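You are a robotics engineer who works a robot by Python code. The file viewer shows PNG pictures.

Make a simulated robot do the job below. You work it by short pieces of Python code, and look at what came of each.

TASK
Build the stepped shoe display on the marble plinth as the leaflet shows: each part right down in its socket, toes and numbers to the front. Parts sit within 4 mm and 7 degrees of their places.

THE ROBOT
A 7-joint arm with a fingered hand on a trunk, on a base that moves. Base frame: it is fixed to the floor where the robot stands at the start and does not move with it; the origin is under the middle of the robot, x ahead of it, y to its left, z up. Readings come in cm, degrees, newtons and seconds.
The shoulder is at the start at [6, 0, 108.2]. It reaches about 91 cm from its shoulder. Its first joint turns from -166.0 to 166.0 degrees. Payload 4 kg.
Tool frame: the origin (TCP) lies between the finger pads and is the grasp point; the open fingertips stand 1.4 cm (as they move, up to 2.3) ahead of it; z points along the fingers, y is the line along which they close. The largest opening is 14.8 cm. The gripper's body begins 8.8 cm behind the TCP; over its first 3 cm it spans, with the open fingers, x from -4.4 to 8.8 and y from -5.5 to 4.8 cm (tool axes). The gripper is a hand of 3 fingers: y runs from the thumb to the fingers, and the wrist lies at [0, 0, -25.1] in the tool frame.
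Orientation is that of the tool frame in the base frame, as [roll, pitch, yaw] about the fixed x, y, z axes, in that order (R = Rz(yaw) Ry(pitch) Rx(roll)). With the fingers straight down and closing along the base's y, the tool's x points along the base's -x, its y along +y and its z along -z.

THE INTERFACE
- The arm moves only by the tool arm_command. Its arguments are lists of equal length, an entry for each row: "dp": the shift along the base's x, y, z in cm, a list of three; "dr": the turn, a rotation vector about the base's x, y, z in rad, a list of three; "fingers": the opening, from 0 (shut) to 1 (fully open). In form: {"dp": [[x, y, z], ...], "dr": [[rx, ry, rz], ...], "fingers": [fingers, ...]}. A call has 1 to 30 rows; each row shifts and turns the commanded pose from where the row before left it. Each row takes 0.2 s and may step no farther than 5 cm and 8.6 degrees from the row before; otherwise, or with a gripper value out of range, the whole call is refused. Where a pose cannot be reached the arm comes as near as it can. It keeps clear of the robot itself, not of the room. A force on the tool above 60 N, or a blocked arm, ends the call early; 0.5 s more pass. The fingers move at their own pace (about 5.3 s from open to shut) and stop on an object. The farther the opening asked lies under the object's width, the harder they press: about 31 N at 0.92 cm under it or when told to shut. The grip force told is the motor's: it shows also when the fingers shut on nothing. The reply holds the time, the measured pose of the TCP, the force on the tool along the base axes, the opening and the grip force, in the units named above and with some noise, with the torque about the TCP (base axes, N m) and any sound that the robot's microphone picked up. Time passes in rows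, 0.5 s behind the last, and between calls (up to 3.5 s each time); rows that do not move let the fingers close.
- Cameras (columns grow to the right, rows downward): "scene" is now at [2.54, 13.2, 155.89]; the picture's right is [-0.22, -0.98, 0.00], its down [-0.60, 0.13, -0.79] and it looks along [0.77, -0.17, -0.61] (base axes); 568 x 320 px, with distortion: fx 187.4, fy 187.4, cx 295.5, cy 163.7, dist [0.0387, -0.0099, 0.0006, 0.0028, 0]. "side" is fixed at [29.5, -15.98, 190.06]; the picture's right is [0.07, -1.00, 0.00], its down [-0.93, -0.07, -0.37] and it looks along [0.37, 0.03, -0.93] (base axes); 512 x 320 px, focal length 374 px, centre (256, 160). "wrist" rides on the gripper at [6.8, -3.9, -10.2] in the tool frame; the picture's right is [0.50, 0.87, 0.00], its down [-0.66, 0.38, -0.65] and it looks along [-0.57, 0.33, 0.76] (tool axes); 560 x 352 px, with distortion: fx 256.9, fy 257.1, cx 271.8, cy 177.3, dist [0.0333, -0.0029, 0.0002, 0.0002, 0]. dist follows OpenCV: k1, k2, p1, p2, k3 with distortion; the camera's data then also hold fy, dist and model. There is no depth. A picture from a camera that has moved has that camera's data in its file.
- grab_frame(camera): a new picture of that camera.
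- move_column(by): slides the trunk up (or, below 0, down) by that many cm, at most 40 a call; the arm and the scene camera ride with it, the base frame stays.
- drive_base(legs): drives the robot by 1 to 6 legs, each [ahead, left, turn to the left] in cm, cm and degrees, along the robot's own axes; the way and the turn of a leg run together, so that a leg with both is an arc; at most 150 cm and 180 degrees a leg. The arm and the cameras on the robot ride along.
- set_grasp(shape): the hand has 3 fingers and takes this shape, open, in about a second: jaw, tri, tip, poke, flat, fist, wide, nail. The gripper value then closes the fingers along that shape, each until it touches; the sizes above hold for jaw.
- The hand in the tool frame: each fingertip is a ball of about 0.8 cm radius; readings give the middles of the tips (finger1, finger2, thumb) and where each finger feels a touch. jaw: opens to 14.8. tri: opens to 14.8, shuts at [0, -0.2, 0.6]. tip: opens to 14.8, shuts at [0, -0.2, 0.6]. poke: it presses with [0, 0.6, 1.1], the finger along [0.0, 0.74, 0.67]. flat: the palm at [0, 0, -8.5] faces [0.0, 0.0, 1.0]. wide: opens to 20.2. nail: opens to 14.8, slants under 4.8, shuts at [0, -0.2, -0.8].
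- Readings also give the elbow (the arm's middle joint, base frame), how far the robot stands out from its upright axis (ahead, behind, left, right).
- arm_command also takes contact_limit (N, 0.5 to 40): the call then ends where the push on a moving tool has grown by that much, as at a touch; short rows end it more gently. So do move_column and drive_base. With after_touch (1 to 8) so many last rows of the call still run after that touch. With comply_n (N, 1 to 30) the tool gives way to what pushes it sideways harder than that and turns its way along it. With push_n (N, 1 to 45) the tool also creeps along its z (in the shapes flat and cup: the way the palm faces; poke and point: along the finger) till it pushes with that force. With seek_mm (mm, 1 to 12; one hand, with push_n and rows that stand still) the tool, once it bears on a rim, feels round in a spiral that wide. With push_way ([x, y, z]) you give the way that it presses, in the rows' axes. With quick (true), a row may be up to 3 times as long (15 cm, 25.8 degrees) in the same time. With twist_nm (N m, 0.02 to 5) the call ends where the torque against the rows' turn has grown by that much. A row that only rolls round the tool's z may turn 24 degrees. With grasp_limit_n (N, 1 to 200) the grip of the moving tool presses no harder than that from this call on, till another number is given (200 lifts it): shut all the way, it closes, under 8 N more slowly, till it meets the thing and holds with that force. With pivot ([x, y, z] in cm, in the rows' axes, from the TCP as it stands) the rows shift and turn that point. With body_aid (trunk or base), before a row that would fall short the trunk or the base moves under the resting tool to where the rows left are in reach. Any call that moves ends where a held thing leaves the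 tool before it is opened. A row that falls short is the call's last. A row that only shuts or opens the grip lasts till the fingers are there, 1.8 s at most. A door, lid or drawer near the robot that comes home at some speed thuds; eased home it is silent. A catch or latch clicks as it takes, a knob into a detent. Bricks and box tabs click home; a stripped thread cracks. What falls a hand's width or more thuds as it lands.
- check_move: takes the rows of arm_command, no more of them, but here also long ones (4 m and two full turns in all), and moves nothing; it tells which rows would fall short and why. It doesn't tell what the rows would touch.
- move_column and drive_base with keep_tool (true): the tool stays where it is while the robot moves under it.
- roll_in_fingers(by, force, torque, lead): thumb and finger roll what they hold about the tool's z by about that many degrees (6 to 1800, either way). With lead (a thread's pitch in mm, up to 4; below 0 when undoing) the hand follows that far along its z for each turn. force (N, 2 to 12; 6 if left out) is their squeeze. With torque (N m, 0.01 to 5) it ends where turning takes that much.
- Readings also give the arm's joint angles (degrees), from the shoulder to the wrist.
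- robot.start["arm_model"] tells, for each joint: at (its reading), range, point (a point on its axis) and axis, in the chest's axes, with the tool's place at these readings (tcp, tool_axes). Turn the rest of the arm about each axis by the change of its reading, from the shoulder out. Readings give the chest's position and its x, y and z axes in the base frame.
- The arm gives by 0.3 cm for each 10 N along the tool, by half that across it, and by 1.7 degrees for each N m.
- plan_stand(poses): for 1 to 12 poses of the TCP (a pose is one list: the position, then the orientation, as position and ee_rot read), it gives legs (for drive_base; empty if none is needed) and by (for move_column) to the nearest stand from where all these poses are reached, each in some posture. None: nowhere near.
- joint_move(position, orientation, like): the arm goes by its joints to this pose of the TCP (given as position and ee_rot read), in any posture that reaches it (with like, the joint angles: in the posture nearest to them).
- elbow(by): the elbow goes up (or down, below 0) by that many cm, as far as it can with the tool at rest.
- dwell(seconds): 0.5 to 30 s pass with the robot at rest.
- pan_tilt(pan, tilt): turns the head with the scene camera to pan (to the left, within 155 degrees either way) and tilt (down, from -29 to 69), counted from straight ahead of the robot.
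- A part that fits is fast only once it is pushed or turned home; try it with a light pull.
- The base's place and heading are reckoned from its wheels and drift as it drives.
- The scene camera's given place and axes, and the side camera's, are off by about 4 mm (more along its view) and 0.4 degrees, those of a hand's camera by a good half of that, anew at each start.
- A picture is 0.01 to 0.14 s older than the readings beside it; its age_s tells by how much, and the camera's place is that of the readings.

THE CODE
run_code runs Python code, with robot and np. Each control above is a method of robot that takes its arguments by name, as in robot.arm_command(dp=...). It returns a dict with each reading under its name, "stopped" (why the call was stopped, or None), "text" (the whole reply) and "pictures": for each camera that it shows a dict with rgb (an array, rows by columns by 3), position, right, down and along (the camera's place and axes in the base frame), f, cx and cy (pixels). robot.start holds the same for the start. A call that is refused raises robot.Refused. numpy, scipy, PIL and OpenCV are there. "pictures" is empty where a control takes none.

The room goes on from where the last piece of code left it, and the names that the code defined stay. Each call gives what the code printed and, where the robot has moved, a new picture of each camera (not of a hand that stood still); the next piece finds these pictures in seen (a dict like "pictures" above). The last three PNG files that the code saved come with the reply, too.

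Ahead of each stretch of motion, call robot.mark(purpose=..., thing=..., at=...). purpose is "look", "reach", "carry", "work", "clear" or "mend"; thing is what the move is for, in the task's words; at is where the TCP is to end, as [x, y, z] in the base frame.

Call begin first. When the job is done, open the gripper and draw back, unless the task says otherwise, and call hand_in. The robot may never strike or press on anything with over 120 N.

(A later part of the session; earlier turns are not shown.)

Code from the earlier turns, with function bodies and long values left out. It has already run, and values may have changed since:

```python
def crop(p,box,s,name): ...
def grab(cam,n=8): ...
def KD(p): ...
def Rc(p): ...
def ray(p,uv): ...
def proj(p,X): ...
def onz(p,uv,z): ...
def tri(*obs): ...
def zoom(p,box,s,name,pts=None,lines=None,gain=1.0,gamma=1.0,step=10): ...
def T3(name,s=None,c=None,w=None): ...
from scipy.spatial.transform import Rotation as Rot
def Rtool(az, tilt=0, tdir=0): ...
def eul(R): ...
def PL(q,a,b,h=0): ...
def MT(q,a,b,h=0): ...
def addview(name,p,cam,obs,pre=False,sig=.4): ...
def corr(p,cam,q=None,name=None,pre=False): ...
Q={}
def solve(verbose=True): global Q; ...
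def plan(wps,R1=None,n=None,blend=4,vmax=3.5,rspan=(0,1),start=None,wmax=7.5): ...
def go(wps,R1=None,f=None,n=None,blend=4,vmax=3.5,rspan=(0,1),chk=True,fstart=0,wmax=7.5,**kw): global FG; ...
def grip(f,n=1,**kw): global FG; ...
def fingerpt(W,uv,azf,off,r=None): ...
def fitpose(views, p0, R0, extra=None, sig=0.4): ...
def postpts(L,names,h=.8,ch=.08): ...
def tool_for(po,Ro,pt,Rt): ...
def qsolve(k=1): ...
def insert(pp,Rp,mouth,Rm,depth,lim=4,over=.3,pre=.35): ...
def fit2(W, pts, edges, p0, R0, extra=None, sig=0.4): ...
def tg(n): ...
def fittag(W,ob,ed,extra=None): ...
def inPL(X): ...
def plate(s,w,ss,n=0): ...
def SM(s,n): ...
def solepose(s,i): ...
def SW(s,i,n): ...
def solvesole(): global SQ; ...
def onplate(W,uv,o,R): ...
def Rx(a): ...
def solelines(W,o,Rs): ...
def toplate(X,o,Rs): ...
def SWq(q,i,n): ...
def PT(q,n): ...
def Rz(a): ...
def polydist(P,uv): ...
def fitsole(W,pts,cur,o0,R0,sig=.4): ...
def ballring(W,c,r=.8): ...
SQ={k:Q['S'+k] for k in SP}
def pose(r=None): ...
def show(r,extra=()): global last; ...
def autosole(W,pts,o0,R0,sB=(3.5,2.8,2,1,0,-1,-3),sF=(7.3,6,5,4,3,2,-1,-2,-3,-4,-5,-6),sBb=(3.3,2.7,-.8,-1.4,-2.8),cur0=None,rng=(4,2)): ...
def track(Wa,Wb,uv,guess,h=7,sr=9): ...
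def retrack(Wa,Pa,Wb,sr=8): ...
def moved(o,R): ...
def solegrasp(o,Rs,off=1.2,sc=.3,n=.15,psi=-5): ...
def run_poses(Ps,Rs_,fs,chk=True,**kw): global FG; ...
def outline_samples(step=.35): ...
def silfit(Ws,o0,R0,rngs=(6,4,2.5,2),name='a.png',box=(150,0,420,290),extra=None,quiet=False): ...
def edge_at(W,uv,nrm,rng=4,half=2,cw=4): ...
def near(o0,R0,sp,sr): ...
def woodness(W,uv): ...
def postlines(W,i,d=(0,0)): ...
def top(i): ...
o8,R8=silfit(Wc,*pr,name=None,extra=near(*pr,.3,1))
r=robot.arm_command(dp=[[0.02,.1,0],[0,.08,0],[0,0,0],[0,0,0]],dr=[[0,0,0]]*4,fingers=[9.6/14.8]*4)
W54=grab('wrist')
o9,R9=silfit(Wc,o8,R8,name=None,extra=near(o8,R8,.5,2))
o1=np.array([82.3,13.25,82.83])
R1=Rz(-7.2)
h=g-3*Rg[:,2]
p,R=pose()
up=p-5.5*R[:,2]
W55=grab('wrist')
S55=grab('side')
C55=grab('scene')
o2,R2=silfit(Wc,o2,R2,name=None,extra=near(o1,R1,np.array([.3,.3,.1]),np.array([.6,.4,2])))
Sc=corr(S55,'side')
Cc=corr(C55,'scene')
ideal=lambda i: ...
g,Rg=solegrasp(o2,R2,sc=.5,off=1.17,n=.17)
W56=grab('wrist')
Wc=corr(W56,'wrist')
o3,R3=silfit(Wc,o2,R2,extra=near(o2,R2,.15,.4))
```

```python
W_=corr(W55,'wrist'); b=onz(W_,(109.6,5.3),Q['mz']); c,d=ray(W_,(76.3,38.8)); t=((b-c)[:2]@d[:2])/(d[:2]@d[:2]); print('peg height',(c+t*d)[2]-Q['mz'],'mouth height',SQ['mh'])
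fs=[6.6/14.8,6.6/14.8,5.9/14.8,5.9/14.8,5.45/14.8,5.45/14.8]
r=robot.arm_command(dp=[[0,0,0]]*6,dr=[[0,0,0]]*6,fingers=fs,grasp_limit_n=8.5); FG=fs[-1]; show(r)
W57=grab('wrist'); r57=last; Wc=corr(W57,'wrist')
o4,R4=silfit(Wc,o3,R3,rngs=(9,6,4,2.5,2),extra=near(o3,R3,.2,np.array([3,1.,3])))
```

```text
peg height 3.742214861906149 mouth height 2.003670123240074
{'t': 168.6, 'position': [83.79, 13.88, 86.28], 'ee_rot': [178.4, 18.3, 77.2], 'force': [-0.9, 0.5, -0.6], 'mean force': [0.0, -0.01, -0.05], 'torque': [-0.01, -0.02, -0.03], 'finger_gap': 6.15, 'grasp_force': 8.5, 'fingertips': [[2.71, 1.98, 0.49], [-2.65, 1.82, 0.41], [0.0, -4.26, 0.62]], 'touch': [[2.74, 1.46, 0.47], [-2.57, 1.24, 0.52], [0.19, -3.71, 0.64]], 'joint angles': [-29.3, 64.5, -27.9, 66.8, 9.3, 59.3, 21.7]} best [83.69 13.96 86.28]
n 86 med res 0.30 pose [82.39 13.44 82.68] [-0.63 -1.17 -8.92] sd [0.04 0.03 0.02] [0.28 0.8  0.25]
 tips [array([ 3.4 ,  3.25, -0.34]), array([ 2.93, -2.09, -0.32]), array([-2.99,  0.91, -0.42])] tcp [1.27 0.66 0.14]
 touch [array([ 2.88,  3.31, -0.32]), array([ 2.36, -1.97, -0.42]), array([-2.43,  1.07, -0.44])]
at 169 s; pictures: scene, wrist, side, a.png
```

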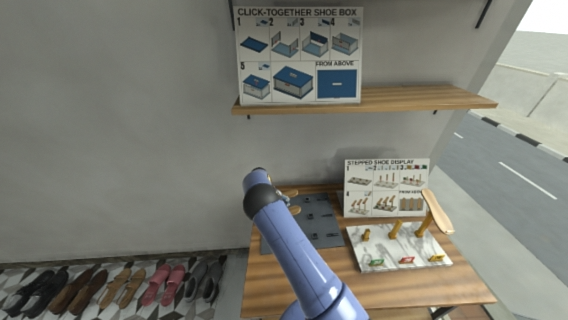

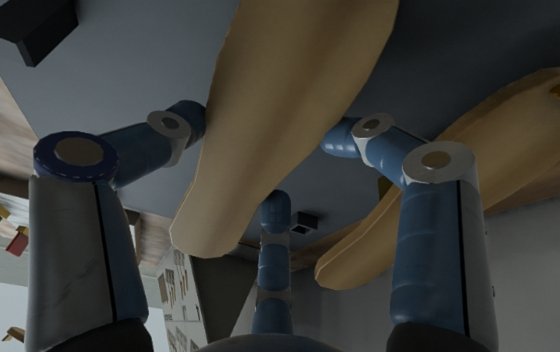

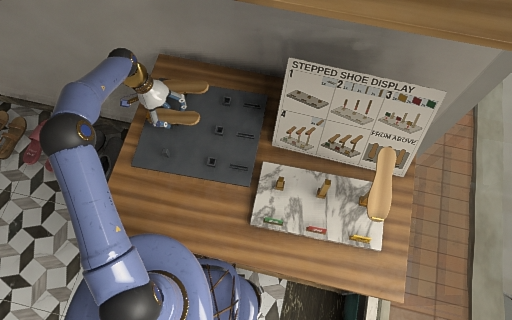

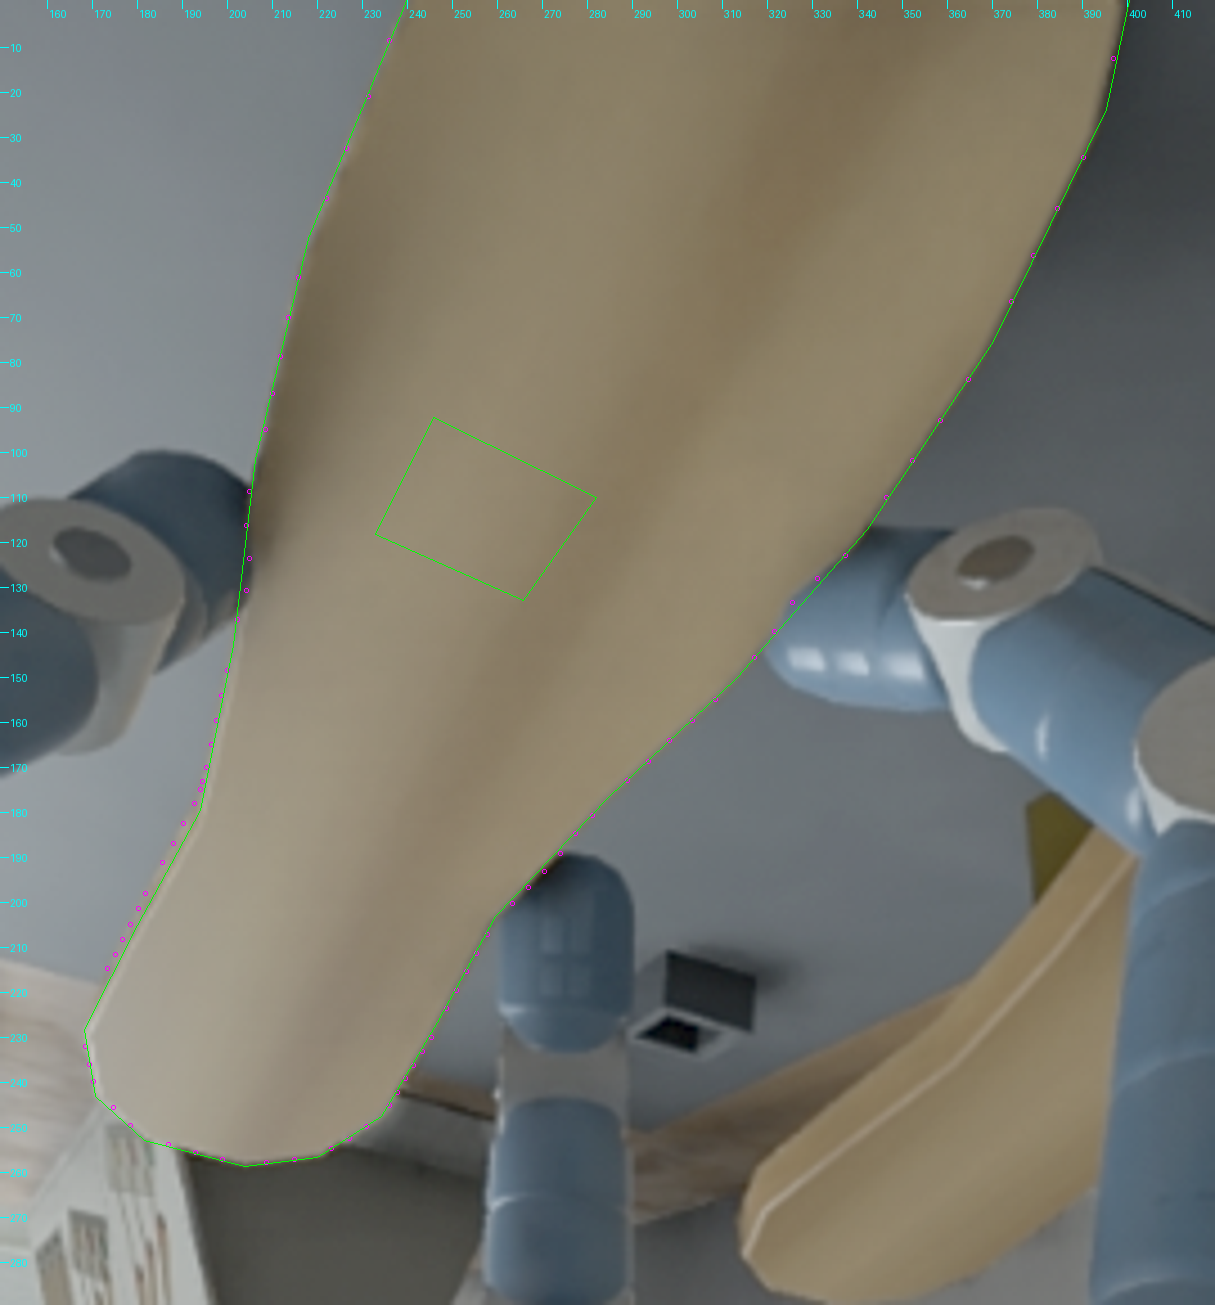

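```python
p,R=pose()
R4=Rot.from_euler('xyz',[-.4,-.5,-8.7],degrees=True).as_matrix(); o4=np.array([82.37,13.44,82.7]); inhand=(R.T@(o4-p),R.T@R4)
pt,Rt=tool_for(o4,R4,top(1)+[0,0,1.0],Rz(Q['pyaw']+90)); print(pt,eul(Rt))
robot.mark(purpose='carry',thing='second shoe sole',at=(pt-[0,0,3.0]).tolist())
go([[p[0],p[1],95.5],[66,-18,101],[pt[0],pt[1],101],pt],Rt,n=30,blend=[5.5,8,1.8],vmax=4.4,rspan=(.12,.85))
W58=grab('wrist');S58=grab('side');C58=grab('scene'); r58=last; Wc=corr(W58,'wrist')
p,R=pose(); pr=(p+R@inhand[0],R@inhand[1])
o8,R8=silfit(Wc,*pr,name=None,extra=near(*pr,.2,.5)); print(o8-top(1))
zoom(W58,(0,0,560,352),2.8,'a.png',gamma=.6,lines=postlines(Wc,0)+postlines(Wc,1)+solelines(Wc,o8,R8)[::2],step=50)
Sc=corr(S58,'side')
zoom(S58,(285,120,375,230),9,'b.png',gamma=.7,lines=solelines(Sc,o8,R8)[:1])
zoom(W58,(360,30,450,130),10,'c.png',gamma=.6,pts=proj(Wc,[PT(Q,'sock_0_'+k) for k in ('FR','FL','BR','FRb','FLb','BRb')]))
```

```text
[ 61.07 -32.22  98.86] [np.float64(178.95424446344265), np.float64(17.935971065615494), np.float64(168.6023091078509)]
{'t': 174.9, 'position': [61.01, -32.24, 99.0], 'ee_rot': [179.0, 18.3, 168.7], 'force': [0.4, 0.0, -1.5], 'torque': [0.0, 0.04, 0.03], 'finger_gap': 6.15, 'grasp_force': 8.5, 'fingertips': [[2.71, 1.98, 0.49], [-2.65, 1.82, 0.41], [0.0, -4.26, 0.62]], 'touch': [[2.74, 1.41, 0.5], [-2.62, 1.27, 0.45], [0.14, -3.64, 0.65]], 'joint angles': [60.4, 29.4, 5.7, 102.6, 17.9, 37.0, -148.1]} best [ 60.93 -32.22  99.11]
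n 86 med res 0.20 pose [ 61.47 -33.53  95.54] [-0.16 -0.1  82.47] sd [0.03 0.02 0.01] [0.43 0.17 0.13]
 tips [array([ 3.37,  3.27, -0.35]), array([ 2.88, -2.07, -0.29]), array([-3.02,  0.95, -0.46])] tcp [1.23 0.68 0.14]
 touch [array([ 2.81,  3.33, -0.35]), array([ 2.33, -2.01, -0.33]), array([-2.4 ,  1.05, -0.49])]
[-0.12  0.03  1.25]
at 175 s; pictures: scene, wrist, side, a.png, b.png, c.png
```

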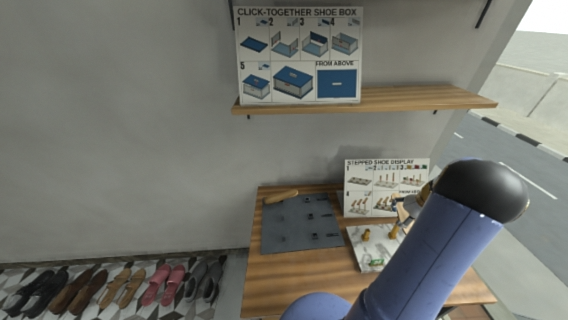

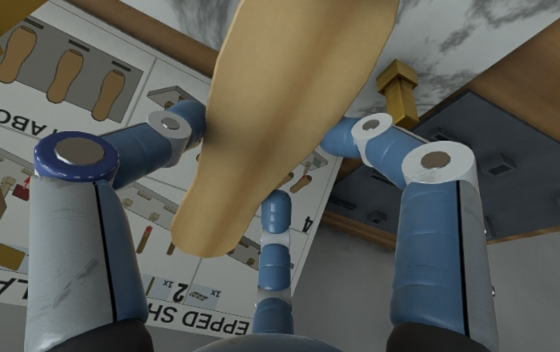

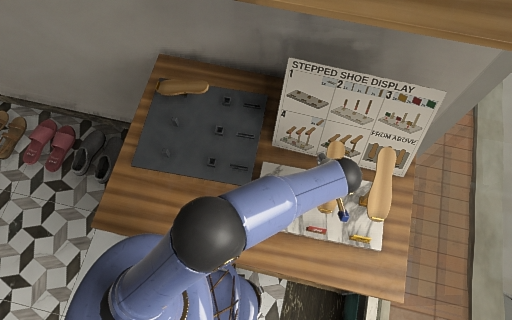

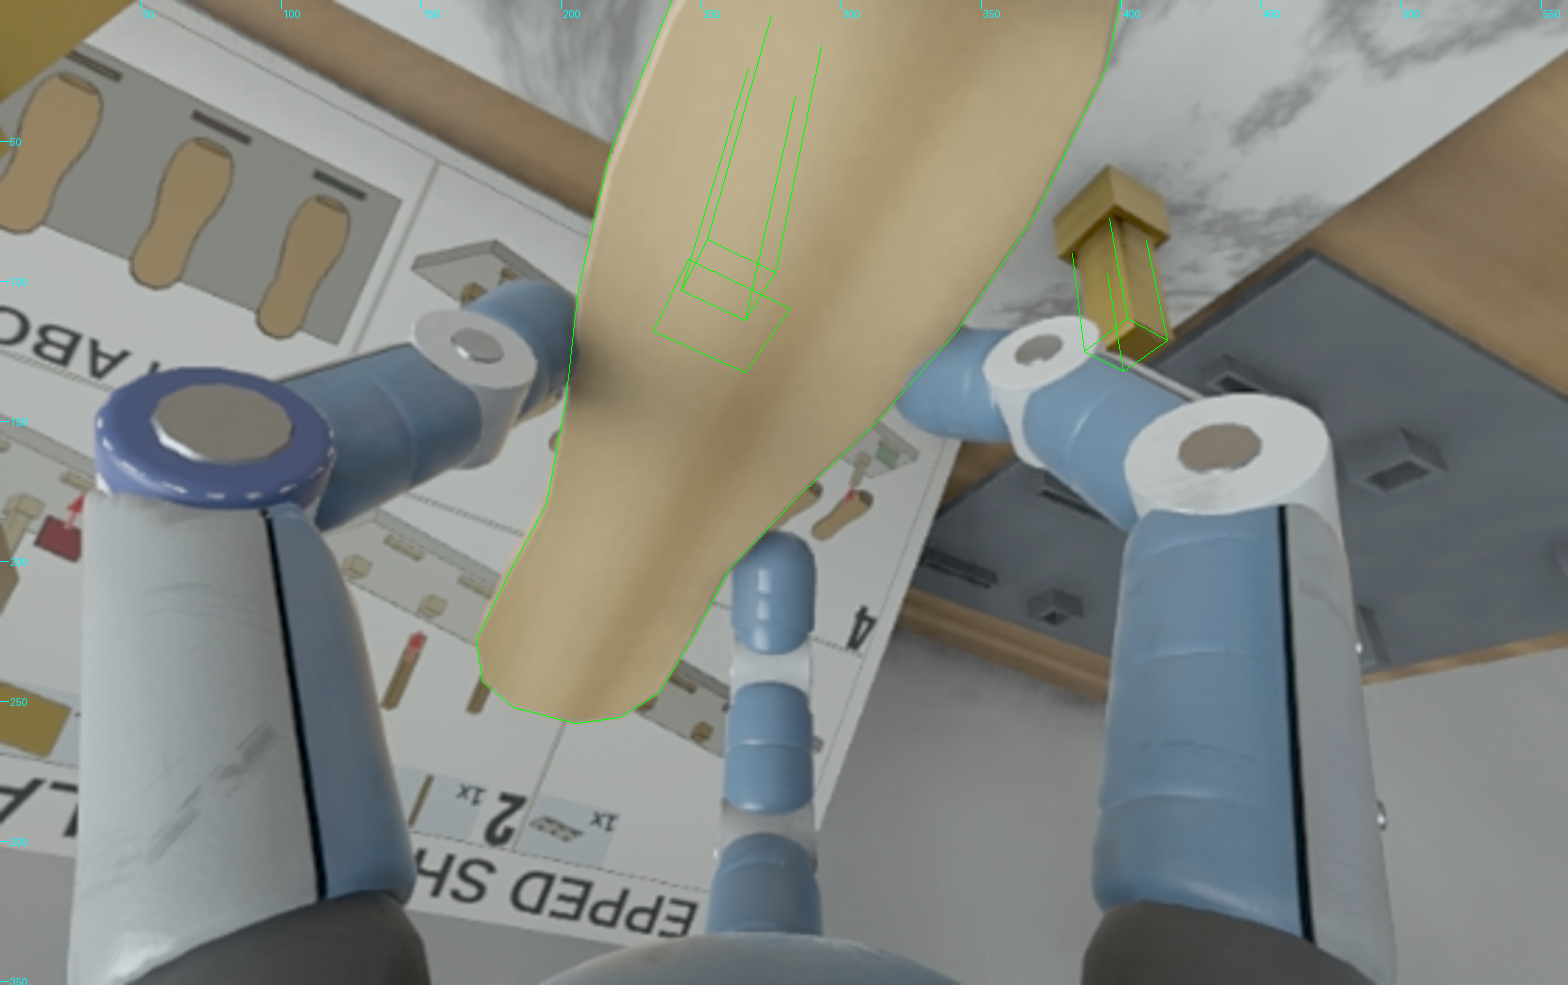

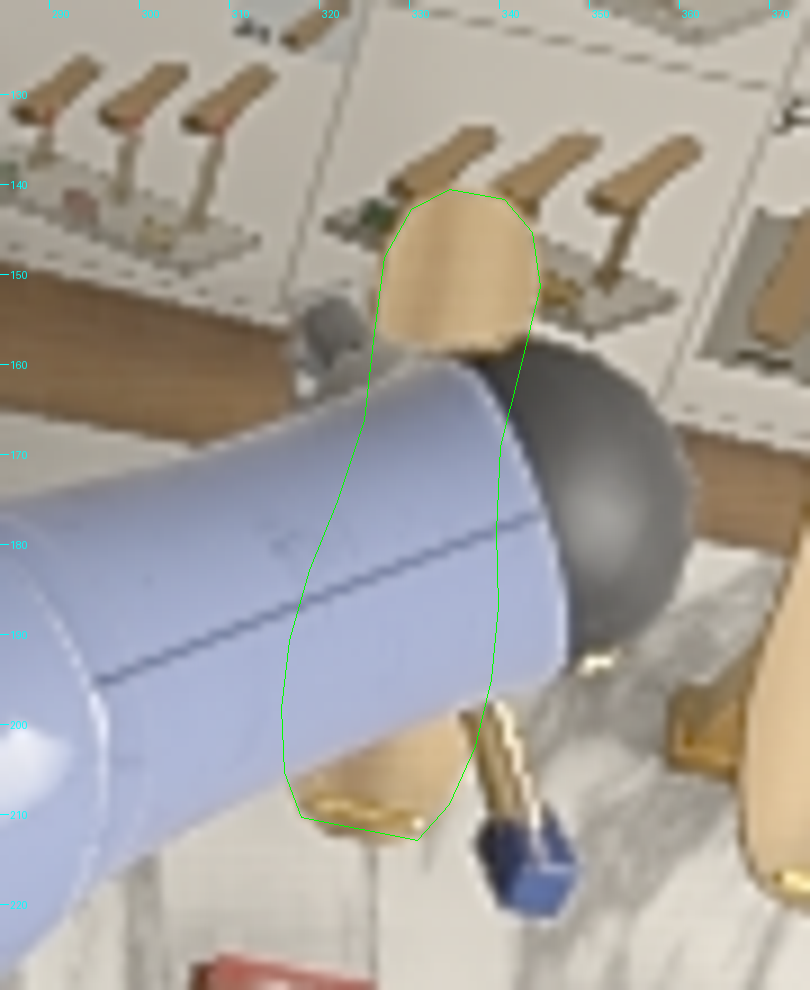

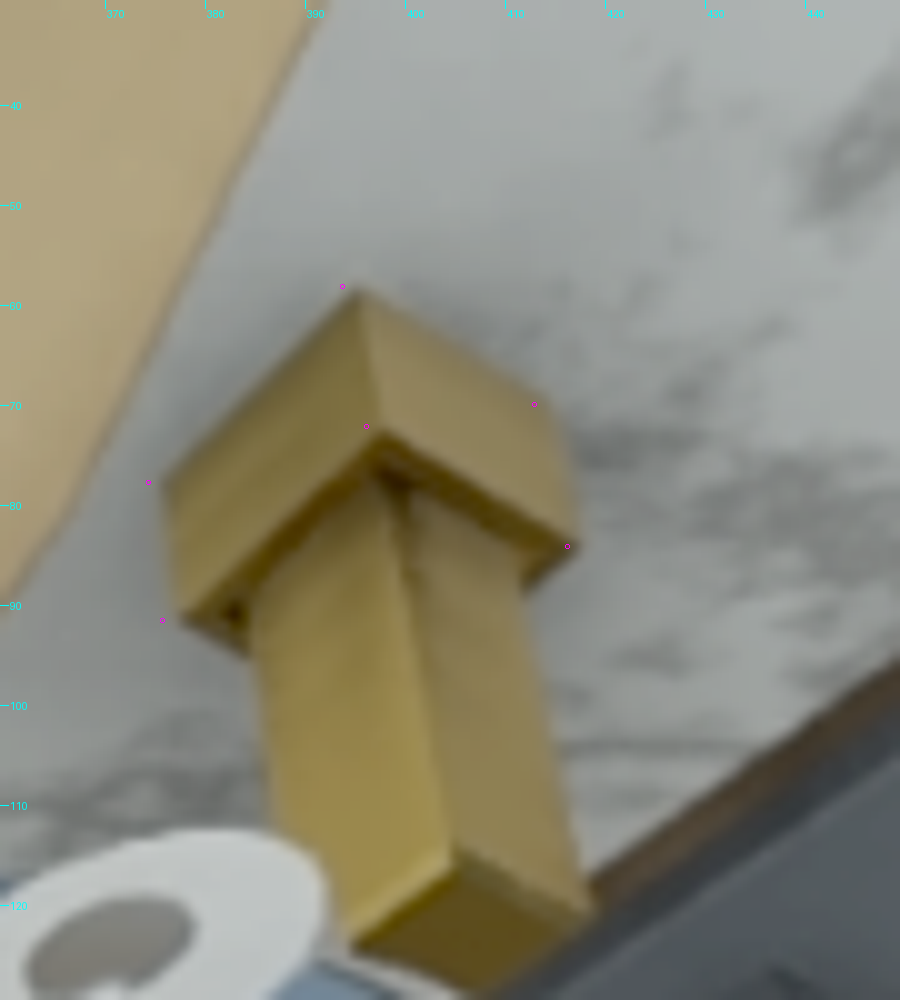

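```python
print(FG*14.8, pose()[0])
dp=[[.04,.03,-.45],[0,0,-.45]]+[[0,0,-.3]]*3+[[0,0,-.4]]*3+[[0,0,-.22]]*3
r=robot.arm_command(dp=dp,dr=[[0,0,0]]*len(dp),fingers=[FG]*len(dp),contact_limit=3.5)
show(r)
import inspect
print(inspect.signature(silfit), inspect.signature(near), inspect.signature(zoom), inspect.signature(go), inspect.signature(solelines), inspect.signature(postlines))
```

```text
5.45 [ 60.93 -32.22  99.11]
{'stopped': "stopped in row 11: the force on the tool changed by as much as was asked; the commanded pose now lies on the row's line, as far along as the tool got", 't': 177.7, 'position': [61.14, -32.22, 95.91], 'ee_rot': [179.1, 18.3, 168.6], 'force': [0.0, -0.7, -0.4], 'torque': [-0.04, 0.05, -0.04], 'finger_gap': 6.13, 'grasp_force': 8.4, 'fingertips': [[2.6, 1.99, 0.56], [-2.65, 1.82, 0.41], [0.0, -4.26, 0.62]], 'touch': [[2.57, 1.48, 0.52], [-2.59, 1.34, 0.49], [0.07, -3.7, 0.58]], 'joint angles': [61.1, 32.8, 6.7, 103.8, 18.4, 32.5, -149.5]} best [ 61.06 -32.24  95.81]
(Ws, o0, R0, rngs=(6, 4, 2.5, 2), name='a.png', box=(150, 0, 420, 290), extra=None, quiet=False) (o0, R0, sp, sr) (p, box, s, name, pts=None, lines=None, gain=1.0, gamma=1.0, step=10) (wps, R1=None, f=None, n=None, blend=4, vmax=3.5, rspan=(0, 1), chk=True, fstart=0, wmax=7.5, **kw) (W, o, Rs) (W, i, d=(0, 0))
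at 178 s; pictures: scene, wrist, side
```

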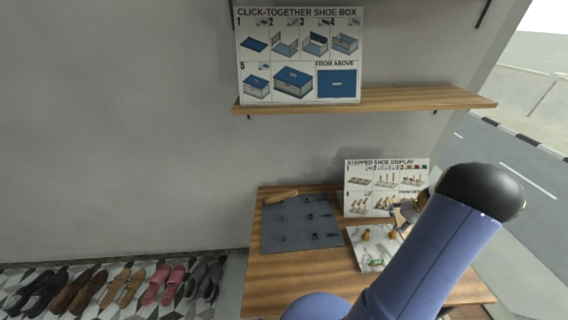

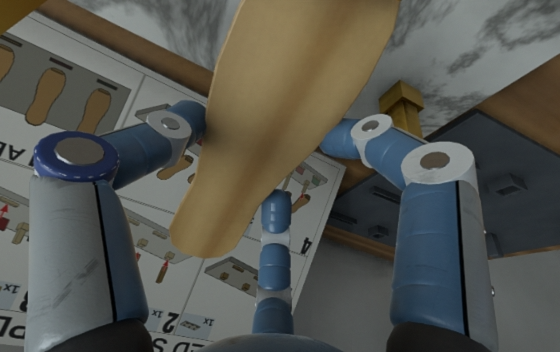

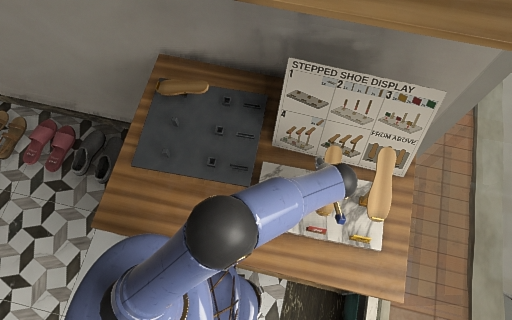

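```python
W59=grab('wrist')
p,R=pose()
o=p+R@inhand[0]; Rs=R@inhand[1]
print(o-top(1), eul(Rs))
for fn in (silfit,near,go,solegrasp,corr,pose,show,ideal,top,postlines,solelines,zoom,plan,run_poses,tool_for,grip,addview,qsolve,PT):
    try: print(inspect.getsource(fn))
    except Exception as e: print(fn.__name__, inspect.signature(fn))
res=silfit(corr(W59,'wrist'),o,Rs,extra=near(o,Rs,0.5,3))
print(res)
```

```text
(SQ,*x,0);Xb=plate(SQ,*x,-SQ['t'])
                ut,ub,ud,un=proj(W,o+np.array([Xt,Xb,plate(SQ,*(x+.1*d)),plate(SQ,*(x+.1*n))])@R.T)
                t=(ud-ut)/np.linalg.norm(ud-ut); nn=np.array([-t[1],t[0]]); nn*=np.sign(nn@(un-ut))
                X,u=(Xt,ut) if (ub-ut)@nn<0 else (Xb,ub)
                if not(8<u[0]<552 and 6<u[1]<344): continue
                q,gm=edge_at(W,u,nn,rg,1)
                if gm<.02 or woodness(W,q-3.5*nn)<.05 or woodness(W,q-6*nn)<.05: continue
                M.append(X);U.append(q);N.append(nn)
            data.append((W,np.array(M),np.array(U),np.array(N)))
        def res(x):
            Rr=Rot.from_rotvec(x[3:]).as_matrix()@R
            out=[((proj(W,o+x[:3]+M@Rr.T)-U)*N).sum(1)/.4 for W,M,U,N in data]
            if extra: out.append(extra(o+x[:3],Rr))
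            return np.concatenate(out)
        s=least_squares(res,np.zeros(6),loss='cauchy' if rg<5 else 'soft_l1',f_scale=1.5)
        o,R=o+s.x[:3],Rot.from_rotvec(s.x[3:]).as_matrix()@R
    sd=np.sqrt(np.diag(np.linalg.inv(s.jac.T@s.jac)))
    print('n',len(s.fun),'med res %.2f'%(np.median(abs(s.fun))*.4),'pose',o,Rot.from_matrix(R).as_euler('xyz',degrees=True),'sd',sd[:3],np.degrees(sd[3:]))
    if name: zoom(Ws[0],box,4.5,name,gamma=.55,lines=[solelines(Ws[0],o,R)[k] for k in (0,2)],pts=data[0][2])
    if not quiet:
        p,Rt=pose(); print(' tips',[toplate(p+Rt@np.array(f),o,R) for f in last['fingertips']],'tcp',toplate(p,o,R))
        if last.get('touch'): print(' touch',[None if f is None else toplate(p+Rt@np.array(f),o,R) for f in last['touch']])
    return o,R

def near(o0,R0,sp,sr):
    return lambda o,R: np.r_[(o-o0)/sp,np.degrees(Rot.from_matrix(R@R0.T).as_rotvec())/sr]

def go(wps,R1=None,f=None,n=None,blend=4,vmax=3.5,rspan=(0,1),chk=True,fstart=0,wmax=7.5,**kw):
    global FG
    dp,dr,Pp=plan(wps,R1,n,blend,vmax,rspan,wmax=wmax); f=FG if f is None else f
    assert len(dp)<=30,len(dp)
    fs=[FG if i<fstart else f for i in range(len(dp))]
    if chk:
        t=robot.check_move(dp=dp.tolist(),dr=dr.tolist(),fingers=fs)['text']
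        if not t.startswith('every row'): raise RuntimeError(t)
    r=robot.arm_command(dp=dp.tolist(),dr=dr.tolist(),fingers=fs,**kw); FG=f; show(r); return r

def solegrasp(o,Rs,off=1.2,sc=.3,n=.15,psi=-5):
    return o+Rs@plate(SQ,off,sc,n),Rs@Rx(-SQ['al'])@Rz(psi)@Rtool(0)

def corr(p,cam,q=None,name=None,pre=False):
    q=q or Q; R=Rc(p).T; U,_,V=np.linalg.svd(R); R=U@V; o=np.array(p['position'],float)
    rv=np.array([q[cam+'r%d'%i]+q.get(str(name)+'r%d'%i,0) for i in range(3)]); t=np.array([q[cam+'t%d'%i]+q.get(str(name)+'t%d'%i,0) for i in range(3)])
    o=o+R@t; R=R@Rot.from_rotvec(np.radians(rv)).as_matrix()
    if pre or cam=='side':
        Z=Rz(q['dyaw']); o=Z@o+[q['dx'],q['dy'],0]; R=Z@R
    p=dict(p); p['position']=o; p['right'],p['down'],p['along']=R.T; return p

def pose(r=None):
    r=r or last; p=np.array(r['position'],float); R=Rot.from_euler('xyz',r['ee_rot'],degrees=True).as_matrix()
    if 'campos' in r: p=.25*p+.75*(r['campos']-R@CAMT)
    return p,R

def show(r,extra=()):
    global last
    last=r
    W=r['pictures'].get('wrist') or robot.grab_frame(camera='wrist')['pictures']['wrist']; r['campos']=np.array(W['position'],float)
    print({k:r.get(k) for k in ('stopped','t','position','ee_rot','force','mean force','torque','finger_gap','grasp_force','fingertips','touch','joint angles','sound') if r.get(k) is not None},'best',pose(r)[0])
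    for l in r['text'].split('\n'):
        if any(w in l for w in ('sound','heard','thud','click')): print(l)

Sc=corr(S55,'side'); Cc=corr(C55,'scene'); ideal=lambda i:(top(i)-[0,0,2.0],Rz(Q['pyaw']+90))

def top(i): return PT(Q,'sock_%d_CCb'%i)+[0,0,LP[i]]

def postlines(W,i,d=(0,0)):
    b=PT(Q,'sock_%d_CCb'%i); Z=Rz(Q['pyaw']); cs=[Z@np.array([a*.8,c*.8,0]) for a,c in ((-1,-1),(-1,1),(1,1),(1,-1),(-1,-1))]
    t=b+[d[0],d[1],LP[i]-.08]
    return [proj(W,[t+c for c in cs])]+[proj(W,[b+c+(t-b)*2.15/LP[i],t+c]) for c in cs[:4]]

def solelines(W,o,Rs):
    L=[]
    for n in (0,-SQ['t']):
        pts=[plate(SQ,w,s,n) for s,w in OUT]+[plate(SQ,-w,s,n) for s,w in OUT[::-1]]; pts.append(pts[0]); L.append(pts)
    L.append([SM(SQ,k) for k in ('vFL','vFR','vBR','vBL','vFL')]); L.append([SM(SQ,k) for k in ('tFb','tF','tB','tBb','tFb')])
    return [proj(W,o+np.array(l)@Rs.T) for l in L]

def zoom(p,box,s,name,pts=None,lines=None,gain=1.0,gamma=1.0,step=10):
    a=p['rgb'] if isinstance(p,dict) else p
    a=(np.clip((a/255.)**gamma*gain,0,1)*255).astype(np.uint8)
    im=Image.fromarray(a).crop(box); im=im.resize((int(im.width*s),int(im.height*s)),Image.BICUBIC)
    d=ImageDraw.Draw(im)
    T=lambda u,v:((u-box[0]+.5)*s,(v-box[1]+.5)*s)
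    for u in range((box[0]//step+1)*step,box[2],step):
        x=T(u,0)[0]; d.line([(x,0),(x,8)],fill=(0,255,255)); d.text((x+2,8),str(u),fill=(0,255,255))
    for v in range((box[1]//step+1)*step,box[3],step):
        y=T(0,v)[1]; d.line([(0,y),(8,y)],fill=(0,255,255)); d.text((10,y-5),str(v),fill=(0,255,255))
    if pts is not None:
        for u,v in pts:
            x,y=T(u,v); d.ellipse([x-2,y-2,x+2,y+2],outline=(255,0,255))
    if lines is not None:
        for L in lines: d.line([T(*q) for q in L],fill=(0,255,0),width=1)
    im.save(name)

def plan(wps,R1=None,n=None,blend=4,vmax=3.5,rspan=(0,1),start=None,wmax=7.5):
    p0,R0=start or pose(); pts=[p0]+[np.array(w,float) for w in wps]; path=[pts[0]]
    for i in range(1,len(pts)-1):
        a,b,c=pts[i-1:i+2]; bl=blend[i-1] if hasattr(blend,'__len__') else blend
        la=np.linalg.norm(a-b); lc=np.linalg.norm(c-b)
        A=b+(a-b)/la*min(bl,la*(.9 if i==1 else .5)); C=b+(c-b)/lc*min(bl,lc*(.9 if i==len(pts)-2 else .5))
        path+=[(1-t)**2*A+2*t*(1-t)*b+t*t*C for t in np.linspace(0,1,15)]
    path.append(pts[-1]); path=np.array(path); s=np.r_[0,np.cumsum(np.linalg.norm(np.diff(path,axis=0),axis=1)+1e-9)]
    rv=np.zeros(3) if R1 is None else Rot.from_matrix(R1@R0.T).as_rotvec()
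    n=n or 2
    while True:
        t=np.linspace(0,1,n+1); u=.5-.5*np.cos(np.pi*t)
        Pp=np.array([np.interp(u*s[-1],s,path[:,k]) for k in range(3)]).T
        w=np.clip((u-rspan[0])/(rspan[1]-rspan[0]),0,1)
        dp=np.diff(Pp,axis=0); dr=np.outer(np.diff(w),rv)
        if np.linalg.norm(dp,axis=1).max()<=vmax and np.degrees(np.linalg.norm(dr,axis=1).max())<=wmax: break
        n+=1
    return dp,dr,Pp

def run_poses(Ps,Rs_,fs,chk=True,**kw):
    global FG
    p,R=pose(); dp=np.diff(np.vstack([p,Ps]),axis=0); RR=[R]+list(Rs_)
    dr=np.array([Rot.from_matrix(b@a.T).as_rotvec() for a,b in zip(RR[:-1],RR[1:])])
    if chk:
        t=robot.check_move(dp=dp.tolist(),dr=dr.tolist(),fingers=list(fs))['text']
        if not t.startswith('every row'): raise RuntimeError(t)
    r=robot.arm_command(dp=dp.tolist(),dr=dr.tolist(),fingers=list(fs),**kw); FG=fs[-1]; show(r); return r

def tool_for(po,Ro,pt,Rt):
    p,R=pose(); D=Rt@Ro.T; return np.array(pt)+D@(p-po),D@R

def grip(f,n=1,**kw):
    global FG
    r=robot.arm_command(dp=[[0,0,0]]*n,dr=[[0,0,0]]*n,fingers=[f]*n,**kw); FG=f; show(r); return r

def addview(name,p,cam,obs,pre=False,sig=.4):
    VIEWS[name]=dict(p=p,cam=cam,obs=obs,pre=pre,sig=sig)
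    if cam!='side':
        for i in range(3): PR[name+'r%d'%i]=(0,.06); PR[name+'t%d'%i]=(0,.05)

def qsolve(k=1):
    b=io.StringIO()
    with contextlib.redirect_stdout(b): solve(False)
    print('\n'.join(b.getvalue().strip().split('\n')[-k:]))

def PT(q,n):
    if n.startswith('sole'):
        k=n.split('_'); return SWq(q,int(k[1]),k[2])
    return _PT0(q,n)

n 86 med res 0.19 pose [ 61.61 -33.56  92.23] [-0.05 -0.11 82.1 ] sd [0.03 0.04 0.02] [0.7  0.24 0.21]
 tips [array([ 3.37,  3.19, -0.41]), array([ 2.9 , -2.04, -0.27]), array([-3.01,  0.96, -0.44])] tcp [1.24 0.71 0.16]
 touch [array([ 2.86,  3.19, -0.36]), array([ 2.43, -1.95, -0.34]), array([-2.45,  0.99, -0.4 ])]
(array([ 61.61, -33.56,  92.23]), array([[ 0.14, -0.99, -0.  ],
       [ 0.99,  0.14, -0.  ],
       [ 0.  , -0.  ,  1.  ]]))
at 178 s; pictures: a.png
```

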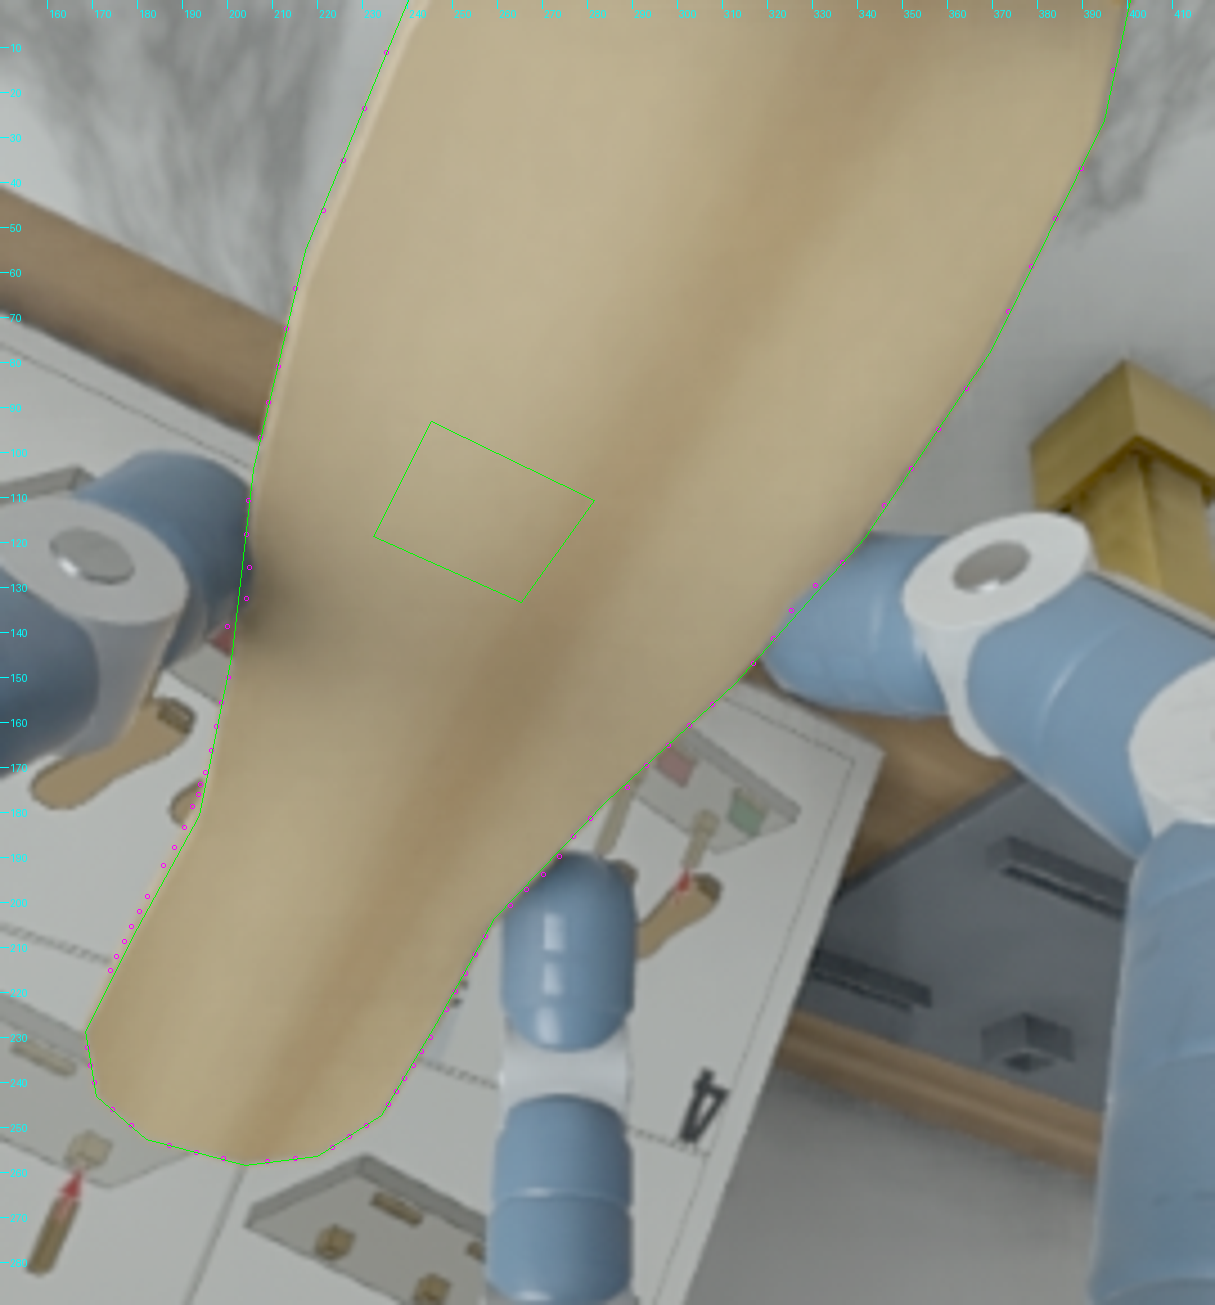

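```python
print(res[0]-top(1))
S59=grab('side'); C59=grab('scene')
print([k for k in Q if k.startswith('s') and len(k)<8][:60])
try:
    of,Rf=silfit([corr(W55,'wrist'),corr(W56,'wrist')],np.array([93.3,12.1,82.8]),Rz(-7),rngs=(6,4,2.5,2),name=None,extra=near(np.array([93.3,12.1,82.8]),Rz(-7),np.array([1,1,.1]),np.array([.5,.5,5])),quiet=True)
except Exception as e: print(e); of,Rf=np.array([93.3,12.1,82.8]),Rz(-7)
Sc=corr(S59,'side')
zoom(Sc,(140,65,230,115),12,'a.png',lines=solelines(Sc,of,Rf)[:1])
Cc=corr(C59,'scene')
zoom(Cc,(250,175,320,215),15,'b.png',lines=solelines(Cc,of,Rf)[:1])
g,Rg=solegrasp(of,Rf,sc=.5,off=1.17,n=.17)
pt,Rt=solegrasp(*ideal(0),sc=.5,off=1.17,n=.17)
print(g,eul(Rg),pt,eul(Rt))
poses=[list(g)+list(eul(Rg)),list(g-3*Rg[:,2])+list(eul(Rg)),list(g+[0,0,5])+list(eul(Rg)),list(pt)+list(eul(Rt)),list(pt+[0,0,4])+list(eul(Rt))]
print(robot.plan_stand(poses=[[float(x) for x in q] for q in poses])['text'])
print(robot.plan_stand(poses=[[float(x) for x in q] for q in poses[:3]])['text'])
print(last['text'])
```

```text
[ 0.02 -0.01 -2.07]
['sa', 'sh', 'sw', 'scener0', 'scenet0', 'scener1', 'scenet1', 'scener2', 'scenet2', 'sider0', 'sidet0', 'sider1', 'sidet1', 'sider2', 'sidet2']
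n 136 med res 0.24 pose [93.46 11.9  82.68] [-0.42 -0.11 -8.06] sd [0.03 0.03 0.02] [0.19 0.19 0.18]
[94.69 12.29 86.34] [np.float64(178.1823886059702), np.float64(18.770444817477756), np.float64(76.62375086136747)] [ 62.84 -19.95  90.93] [np.float64(178.3363467537197), np.float64(18.35785499109256), np.float64(167.2593620769587)]
legs: None
by: None
legs: [[45.0, 52.5, 0.0]]
by: 0.0
t: 177.7
position: [61.14, -32.22, 95.91]
ee_rot: [179.1, 18.3, 168.6]
force: [0.0, -0.7, -0.4]
torque: [-0.04, 0.05, -0.04]
finger_gap: 6.13
grasp_force: 8.4
shape: jaw
fingertips: [[2.6, 1.99, 0.56], [-2.65, 1.82, 0.41], [0.0, -4.26, 0.62]]
touch: [[2.57, 1.48, 0.52], [-2.59, 1.34, 0.49], [0.07, -3.7, 0.58]]
joint angles: [61.1, 32.8, 6.7, 103.8, 18.4, 32.5, -149.5]
elbow: [38.11, -10.98, 140.59]
joints allow a turn about the tool's z of: [360.0, -80.0]
trunk travel left (down, up): [-57.7, 1.3]
robot x, y, heading: [21.87, 6.91, -0.2]
stands out: [45.1, 35.4, 32.2, 46.9]
chest position: [21.69, 7.23, 114.09]
chest axes: [[1.0, -0.0048, 0.0], [0.0048, 1.0, 0.0], [0.0, 0.0, 1.0]]
head pan, tilt: [-12.5, 37.7]
stopped in row 11: the force on the tool changed by as much as was asked; the commanded pose now lies on the row's line, as far along as the tool got
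at 178 s; pictures: scene, wrist, side, a.png, b.png
```

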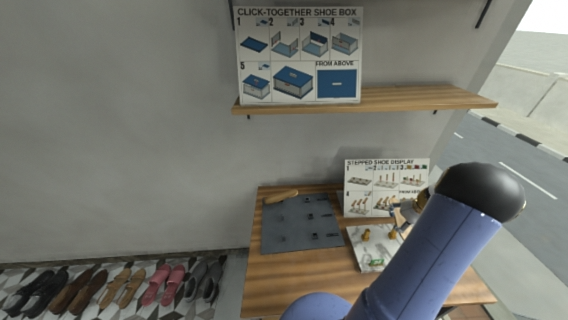

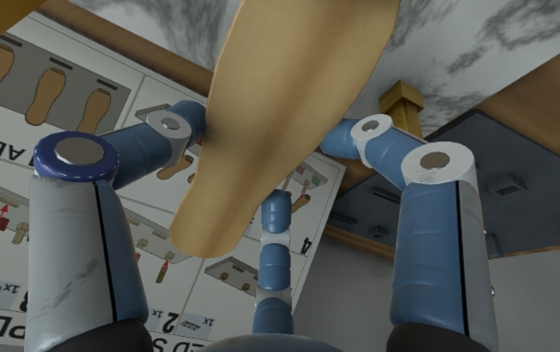

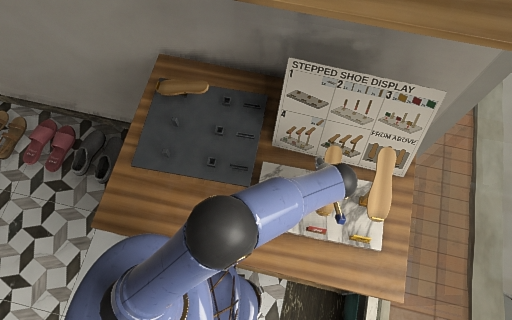

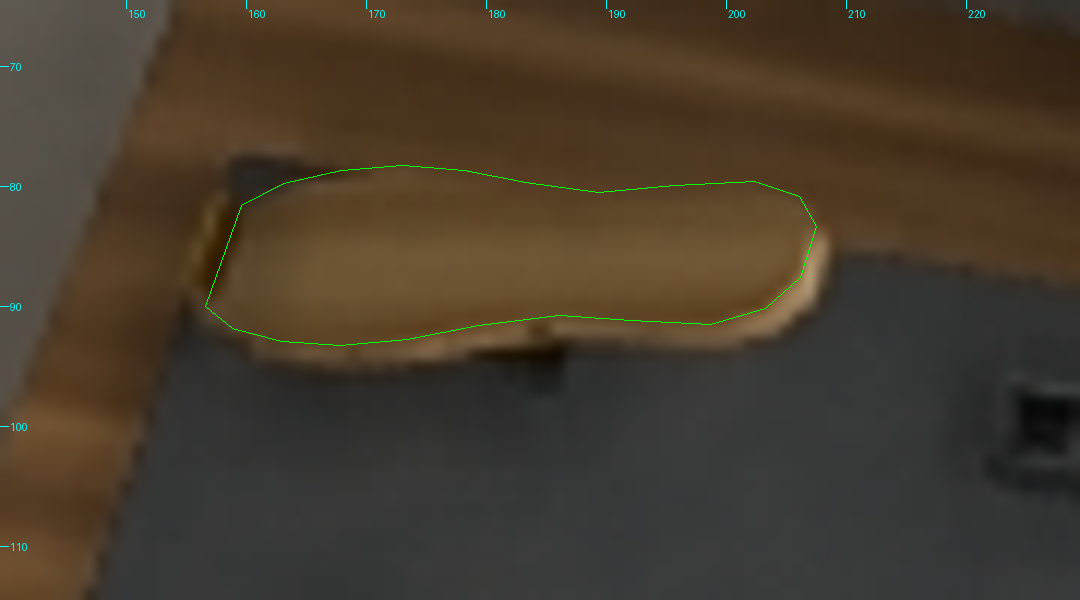

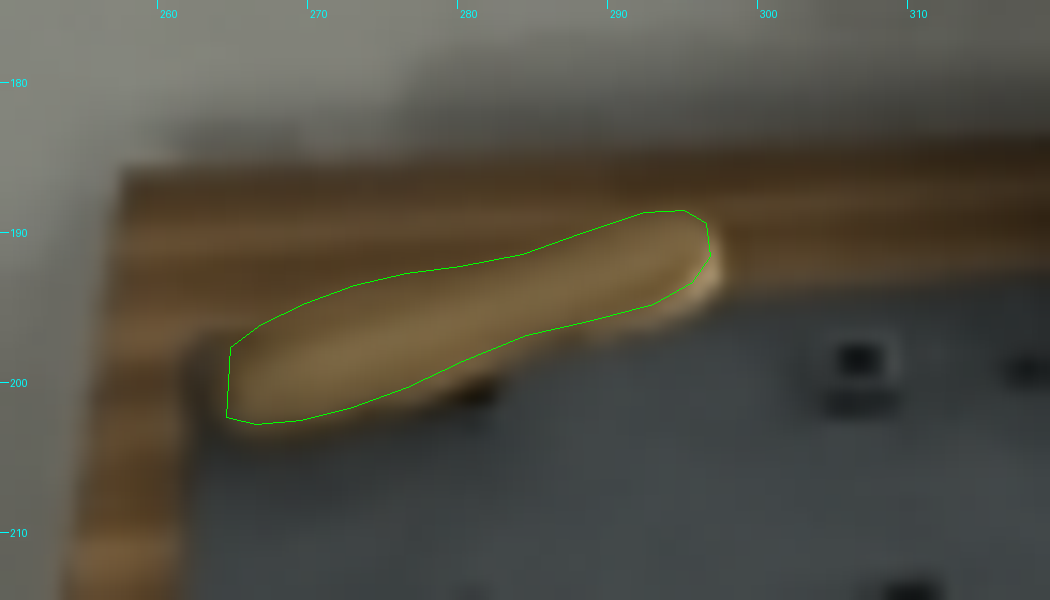

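```python
def chk(seq,d):
    p,R=pose(); dp=[];dr=[]
    for q,Rq in seq:
        q=np.array(q)-d; dp.append((q-p).tolist()); dr.append(Rot.from_matrix(Rq@R.T).as_rotvec().tolist()); p,R=q,Rq
    return robot.check_move(dp=dp,dr=dr,fingers=[FG]*len(dp))['text']
print('wrist',g-25.1*Rg[:,2], 'table corners',onz(Sc,(93,228),80.3),onz(Sc,(404,302),80.3),onz(Sc,(159,54),80.3))
p,R=pose()
for d in ([2.9,18,0],[3.6,18,0],[3.6,18,-3],[4.2,22,0],[3.0,14,0]):
    d=np.array(d,float)
    sh=np.array([27.55,7.36,114.2])+d
    print(d,np.linalg.norm(g-25.1*Rg[:,2]-sh),np.linalg.norm(pt-25.1*Rt[:,2]-sh))
    print(chk([(p-5.5*R[:,2]+d,R),(g-3*Rg[:,2],Rg),(g,Rg),(g+[0,0,5],Rg),(pt+[0,0,4],Rt),(pt,Rt)],d))
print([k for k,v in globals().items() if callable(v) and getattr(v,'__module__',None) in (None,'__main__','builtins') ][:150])
print(robot.start['arm_model'])
```

```text
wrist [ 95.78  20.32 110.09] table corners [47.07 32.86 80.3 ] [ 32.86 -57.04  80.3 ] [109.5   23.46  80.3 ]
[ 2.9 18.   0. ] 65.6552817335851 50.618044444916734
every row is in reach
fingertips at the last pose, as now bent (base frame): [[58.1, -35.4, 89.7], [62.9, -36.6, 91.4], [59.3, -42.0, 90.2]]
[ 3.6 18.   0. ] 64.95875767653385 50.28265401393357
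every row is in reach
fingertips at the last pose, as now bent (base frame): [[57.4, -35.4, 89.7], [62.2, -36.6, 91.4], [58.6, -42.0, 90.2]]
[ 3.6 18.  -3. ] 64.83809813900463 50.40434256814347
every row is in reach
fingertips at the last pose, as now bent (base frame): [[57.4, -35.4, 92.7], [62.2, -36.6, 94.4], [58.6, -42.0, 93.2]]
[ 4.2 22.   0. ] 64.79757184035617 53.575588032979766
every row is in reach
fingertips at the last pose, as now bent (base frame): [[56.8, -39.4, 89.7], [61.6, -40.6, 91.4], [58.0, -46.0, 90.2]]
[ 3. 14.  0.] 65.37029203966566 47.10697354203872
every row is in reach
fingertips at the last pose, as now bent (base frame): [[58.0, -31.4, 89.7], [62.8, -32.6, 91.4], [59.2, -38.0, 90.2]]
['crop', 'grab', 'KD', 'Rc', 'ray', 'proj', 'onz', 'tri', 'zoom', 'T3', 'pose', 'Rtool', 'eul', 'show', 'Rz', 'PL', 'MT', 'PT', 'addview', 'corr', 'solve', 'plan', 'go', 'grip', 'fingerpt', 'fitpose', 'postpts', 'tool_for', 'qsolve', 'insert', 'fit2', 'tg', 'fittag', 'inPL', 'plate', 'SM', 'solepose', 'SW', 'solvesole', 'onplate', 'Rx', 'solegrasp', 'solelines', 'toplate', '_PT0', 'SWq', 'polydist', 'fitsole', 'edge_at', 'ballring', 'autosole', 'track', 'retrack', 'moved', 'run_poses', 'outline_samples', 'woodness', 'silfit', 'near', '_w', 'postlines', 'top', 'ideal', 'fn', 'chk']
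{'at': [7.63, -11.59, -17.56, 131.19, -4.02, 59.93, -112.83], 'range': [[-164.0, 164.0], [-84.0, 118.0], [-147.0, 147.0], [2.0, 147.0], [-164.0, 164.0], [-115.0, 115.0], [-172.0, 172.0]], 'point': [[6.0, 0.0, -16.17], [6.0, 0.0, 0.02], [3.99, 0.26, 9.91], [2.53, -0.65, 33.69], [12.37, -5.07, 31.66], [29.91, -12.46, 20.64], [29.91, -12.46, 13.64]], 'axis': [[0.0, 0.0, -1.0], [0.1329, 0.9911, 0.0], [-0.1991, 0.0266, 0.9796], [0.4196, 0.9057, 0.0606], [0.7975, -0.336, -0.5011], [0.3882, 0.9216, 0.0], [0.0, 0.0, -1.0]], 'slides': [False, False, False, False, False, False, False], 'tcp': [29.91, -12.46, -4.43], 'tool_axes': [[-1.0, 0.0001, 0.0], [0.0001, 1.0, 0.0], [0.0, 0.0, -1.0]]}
at 178 s; pictures: scene, wrist, side
```

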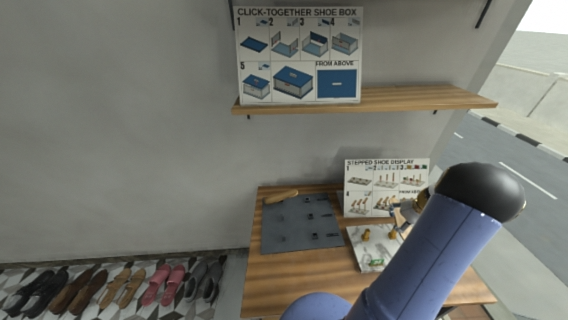

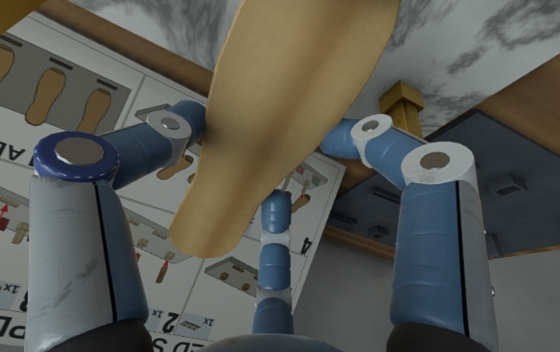

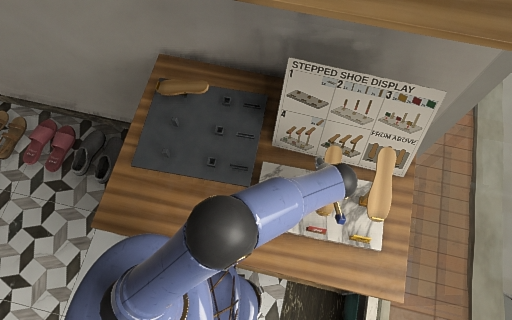

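```python
print({k:robot.start[k] for k in robot.start if 'stand' in k})
C0=robot.start['pictures']['scene']; S0=robot.start['pictures']['side']
zoom(C0,(180,160,480,320),4.5,'a.png',gamma=.5)
zoom(S0,(0,180,300,320),4.5,'b.png',gamma=.7)
zoom(S59,(0,180,300,320),4.5,'c.png',gamma=.7)
for z in (0,20,30,40): print(z,[onz(Sc,u,z) for u in ((66,318),(80,275),(110,248),(140,236),(95,230))])
```

```text
{'stands out': [38.2, 28.5, 32.2, 26.1]}
0 [array([17.31, 71.85,  0.  ]), array([36.8 , 69.89,  0.  ]), array([50.58, 58.02,  0.  ]), array([57.52, 44.14,  0.  ]), array([58.94, 67.5 ,  0.  ])]
20 [array([18.59, 62.58, 20.  ]), array([36.04, 60.83, 20.  ]), array([48.37, 50.21, 20.  ]), array([54.57, 37.79, 20.  ]), array([55.85, 58.69, 20.  ])]
30 [array([19.24, 57.95, 30.  ]), array([35.65, 56.31, 30.  ]), array([47.26, 46.3 , 30.  ]), array([53.1 , 34.61, 30.  ]), array([54.3 , 54.29, 30.  ])]
40 [array([19.88, 53.32, 40.  ]), array([35.27, 51.78, 40.  ]), array([46.16, 42.4 , 40.  ]), array([51.63, 31.44, 40.  ]), array([52.76, 49.88, 40.  ])]
at 178 s; pictures: a.png, b.png, c.png
```

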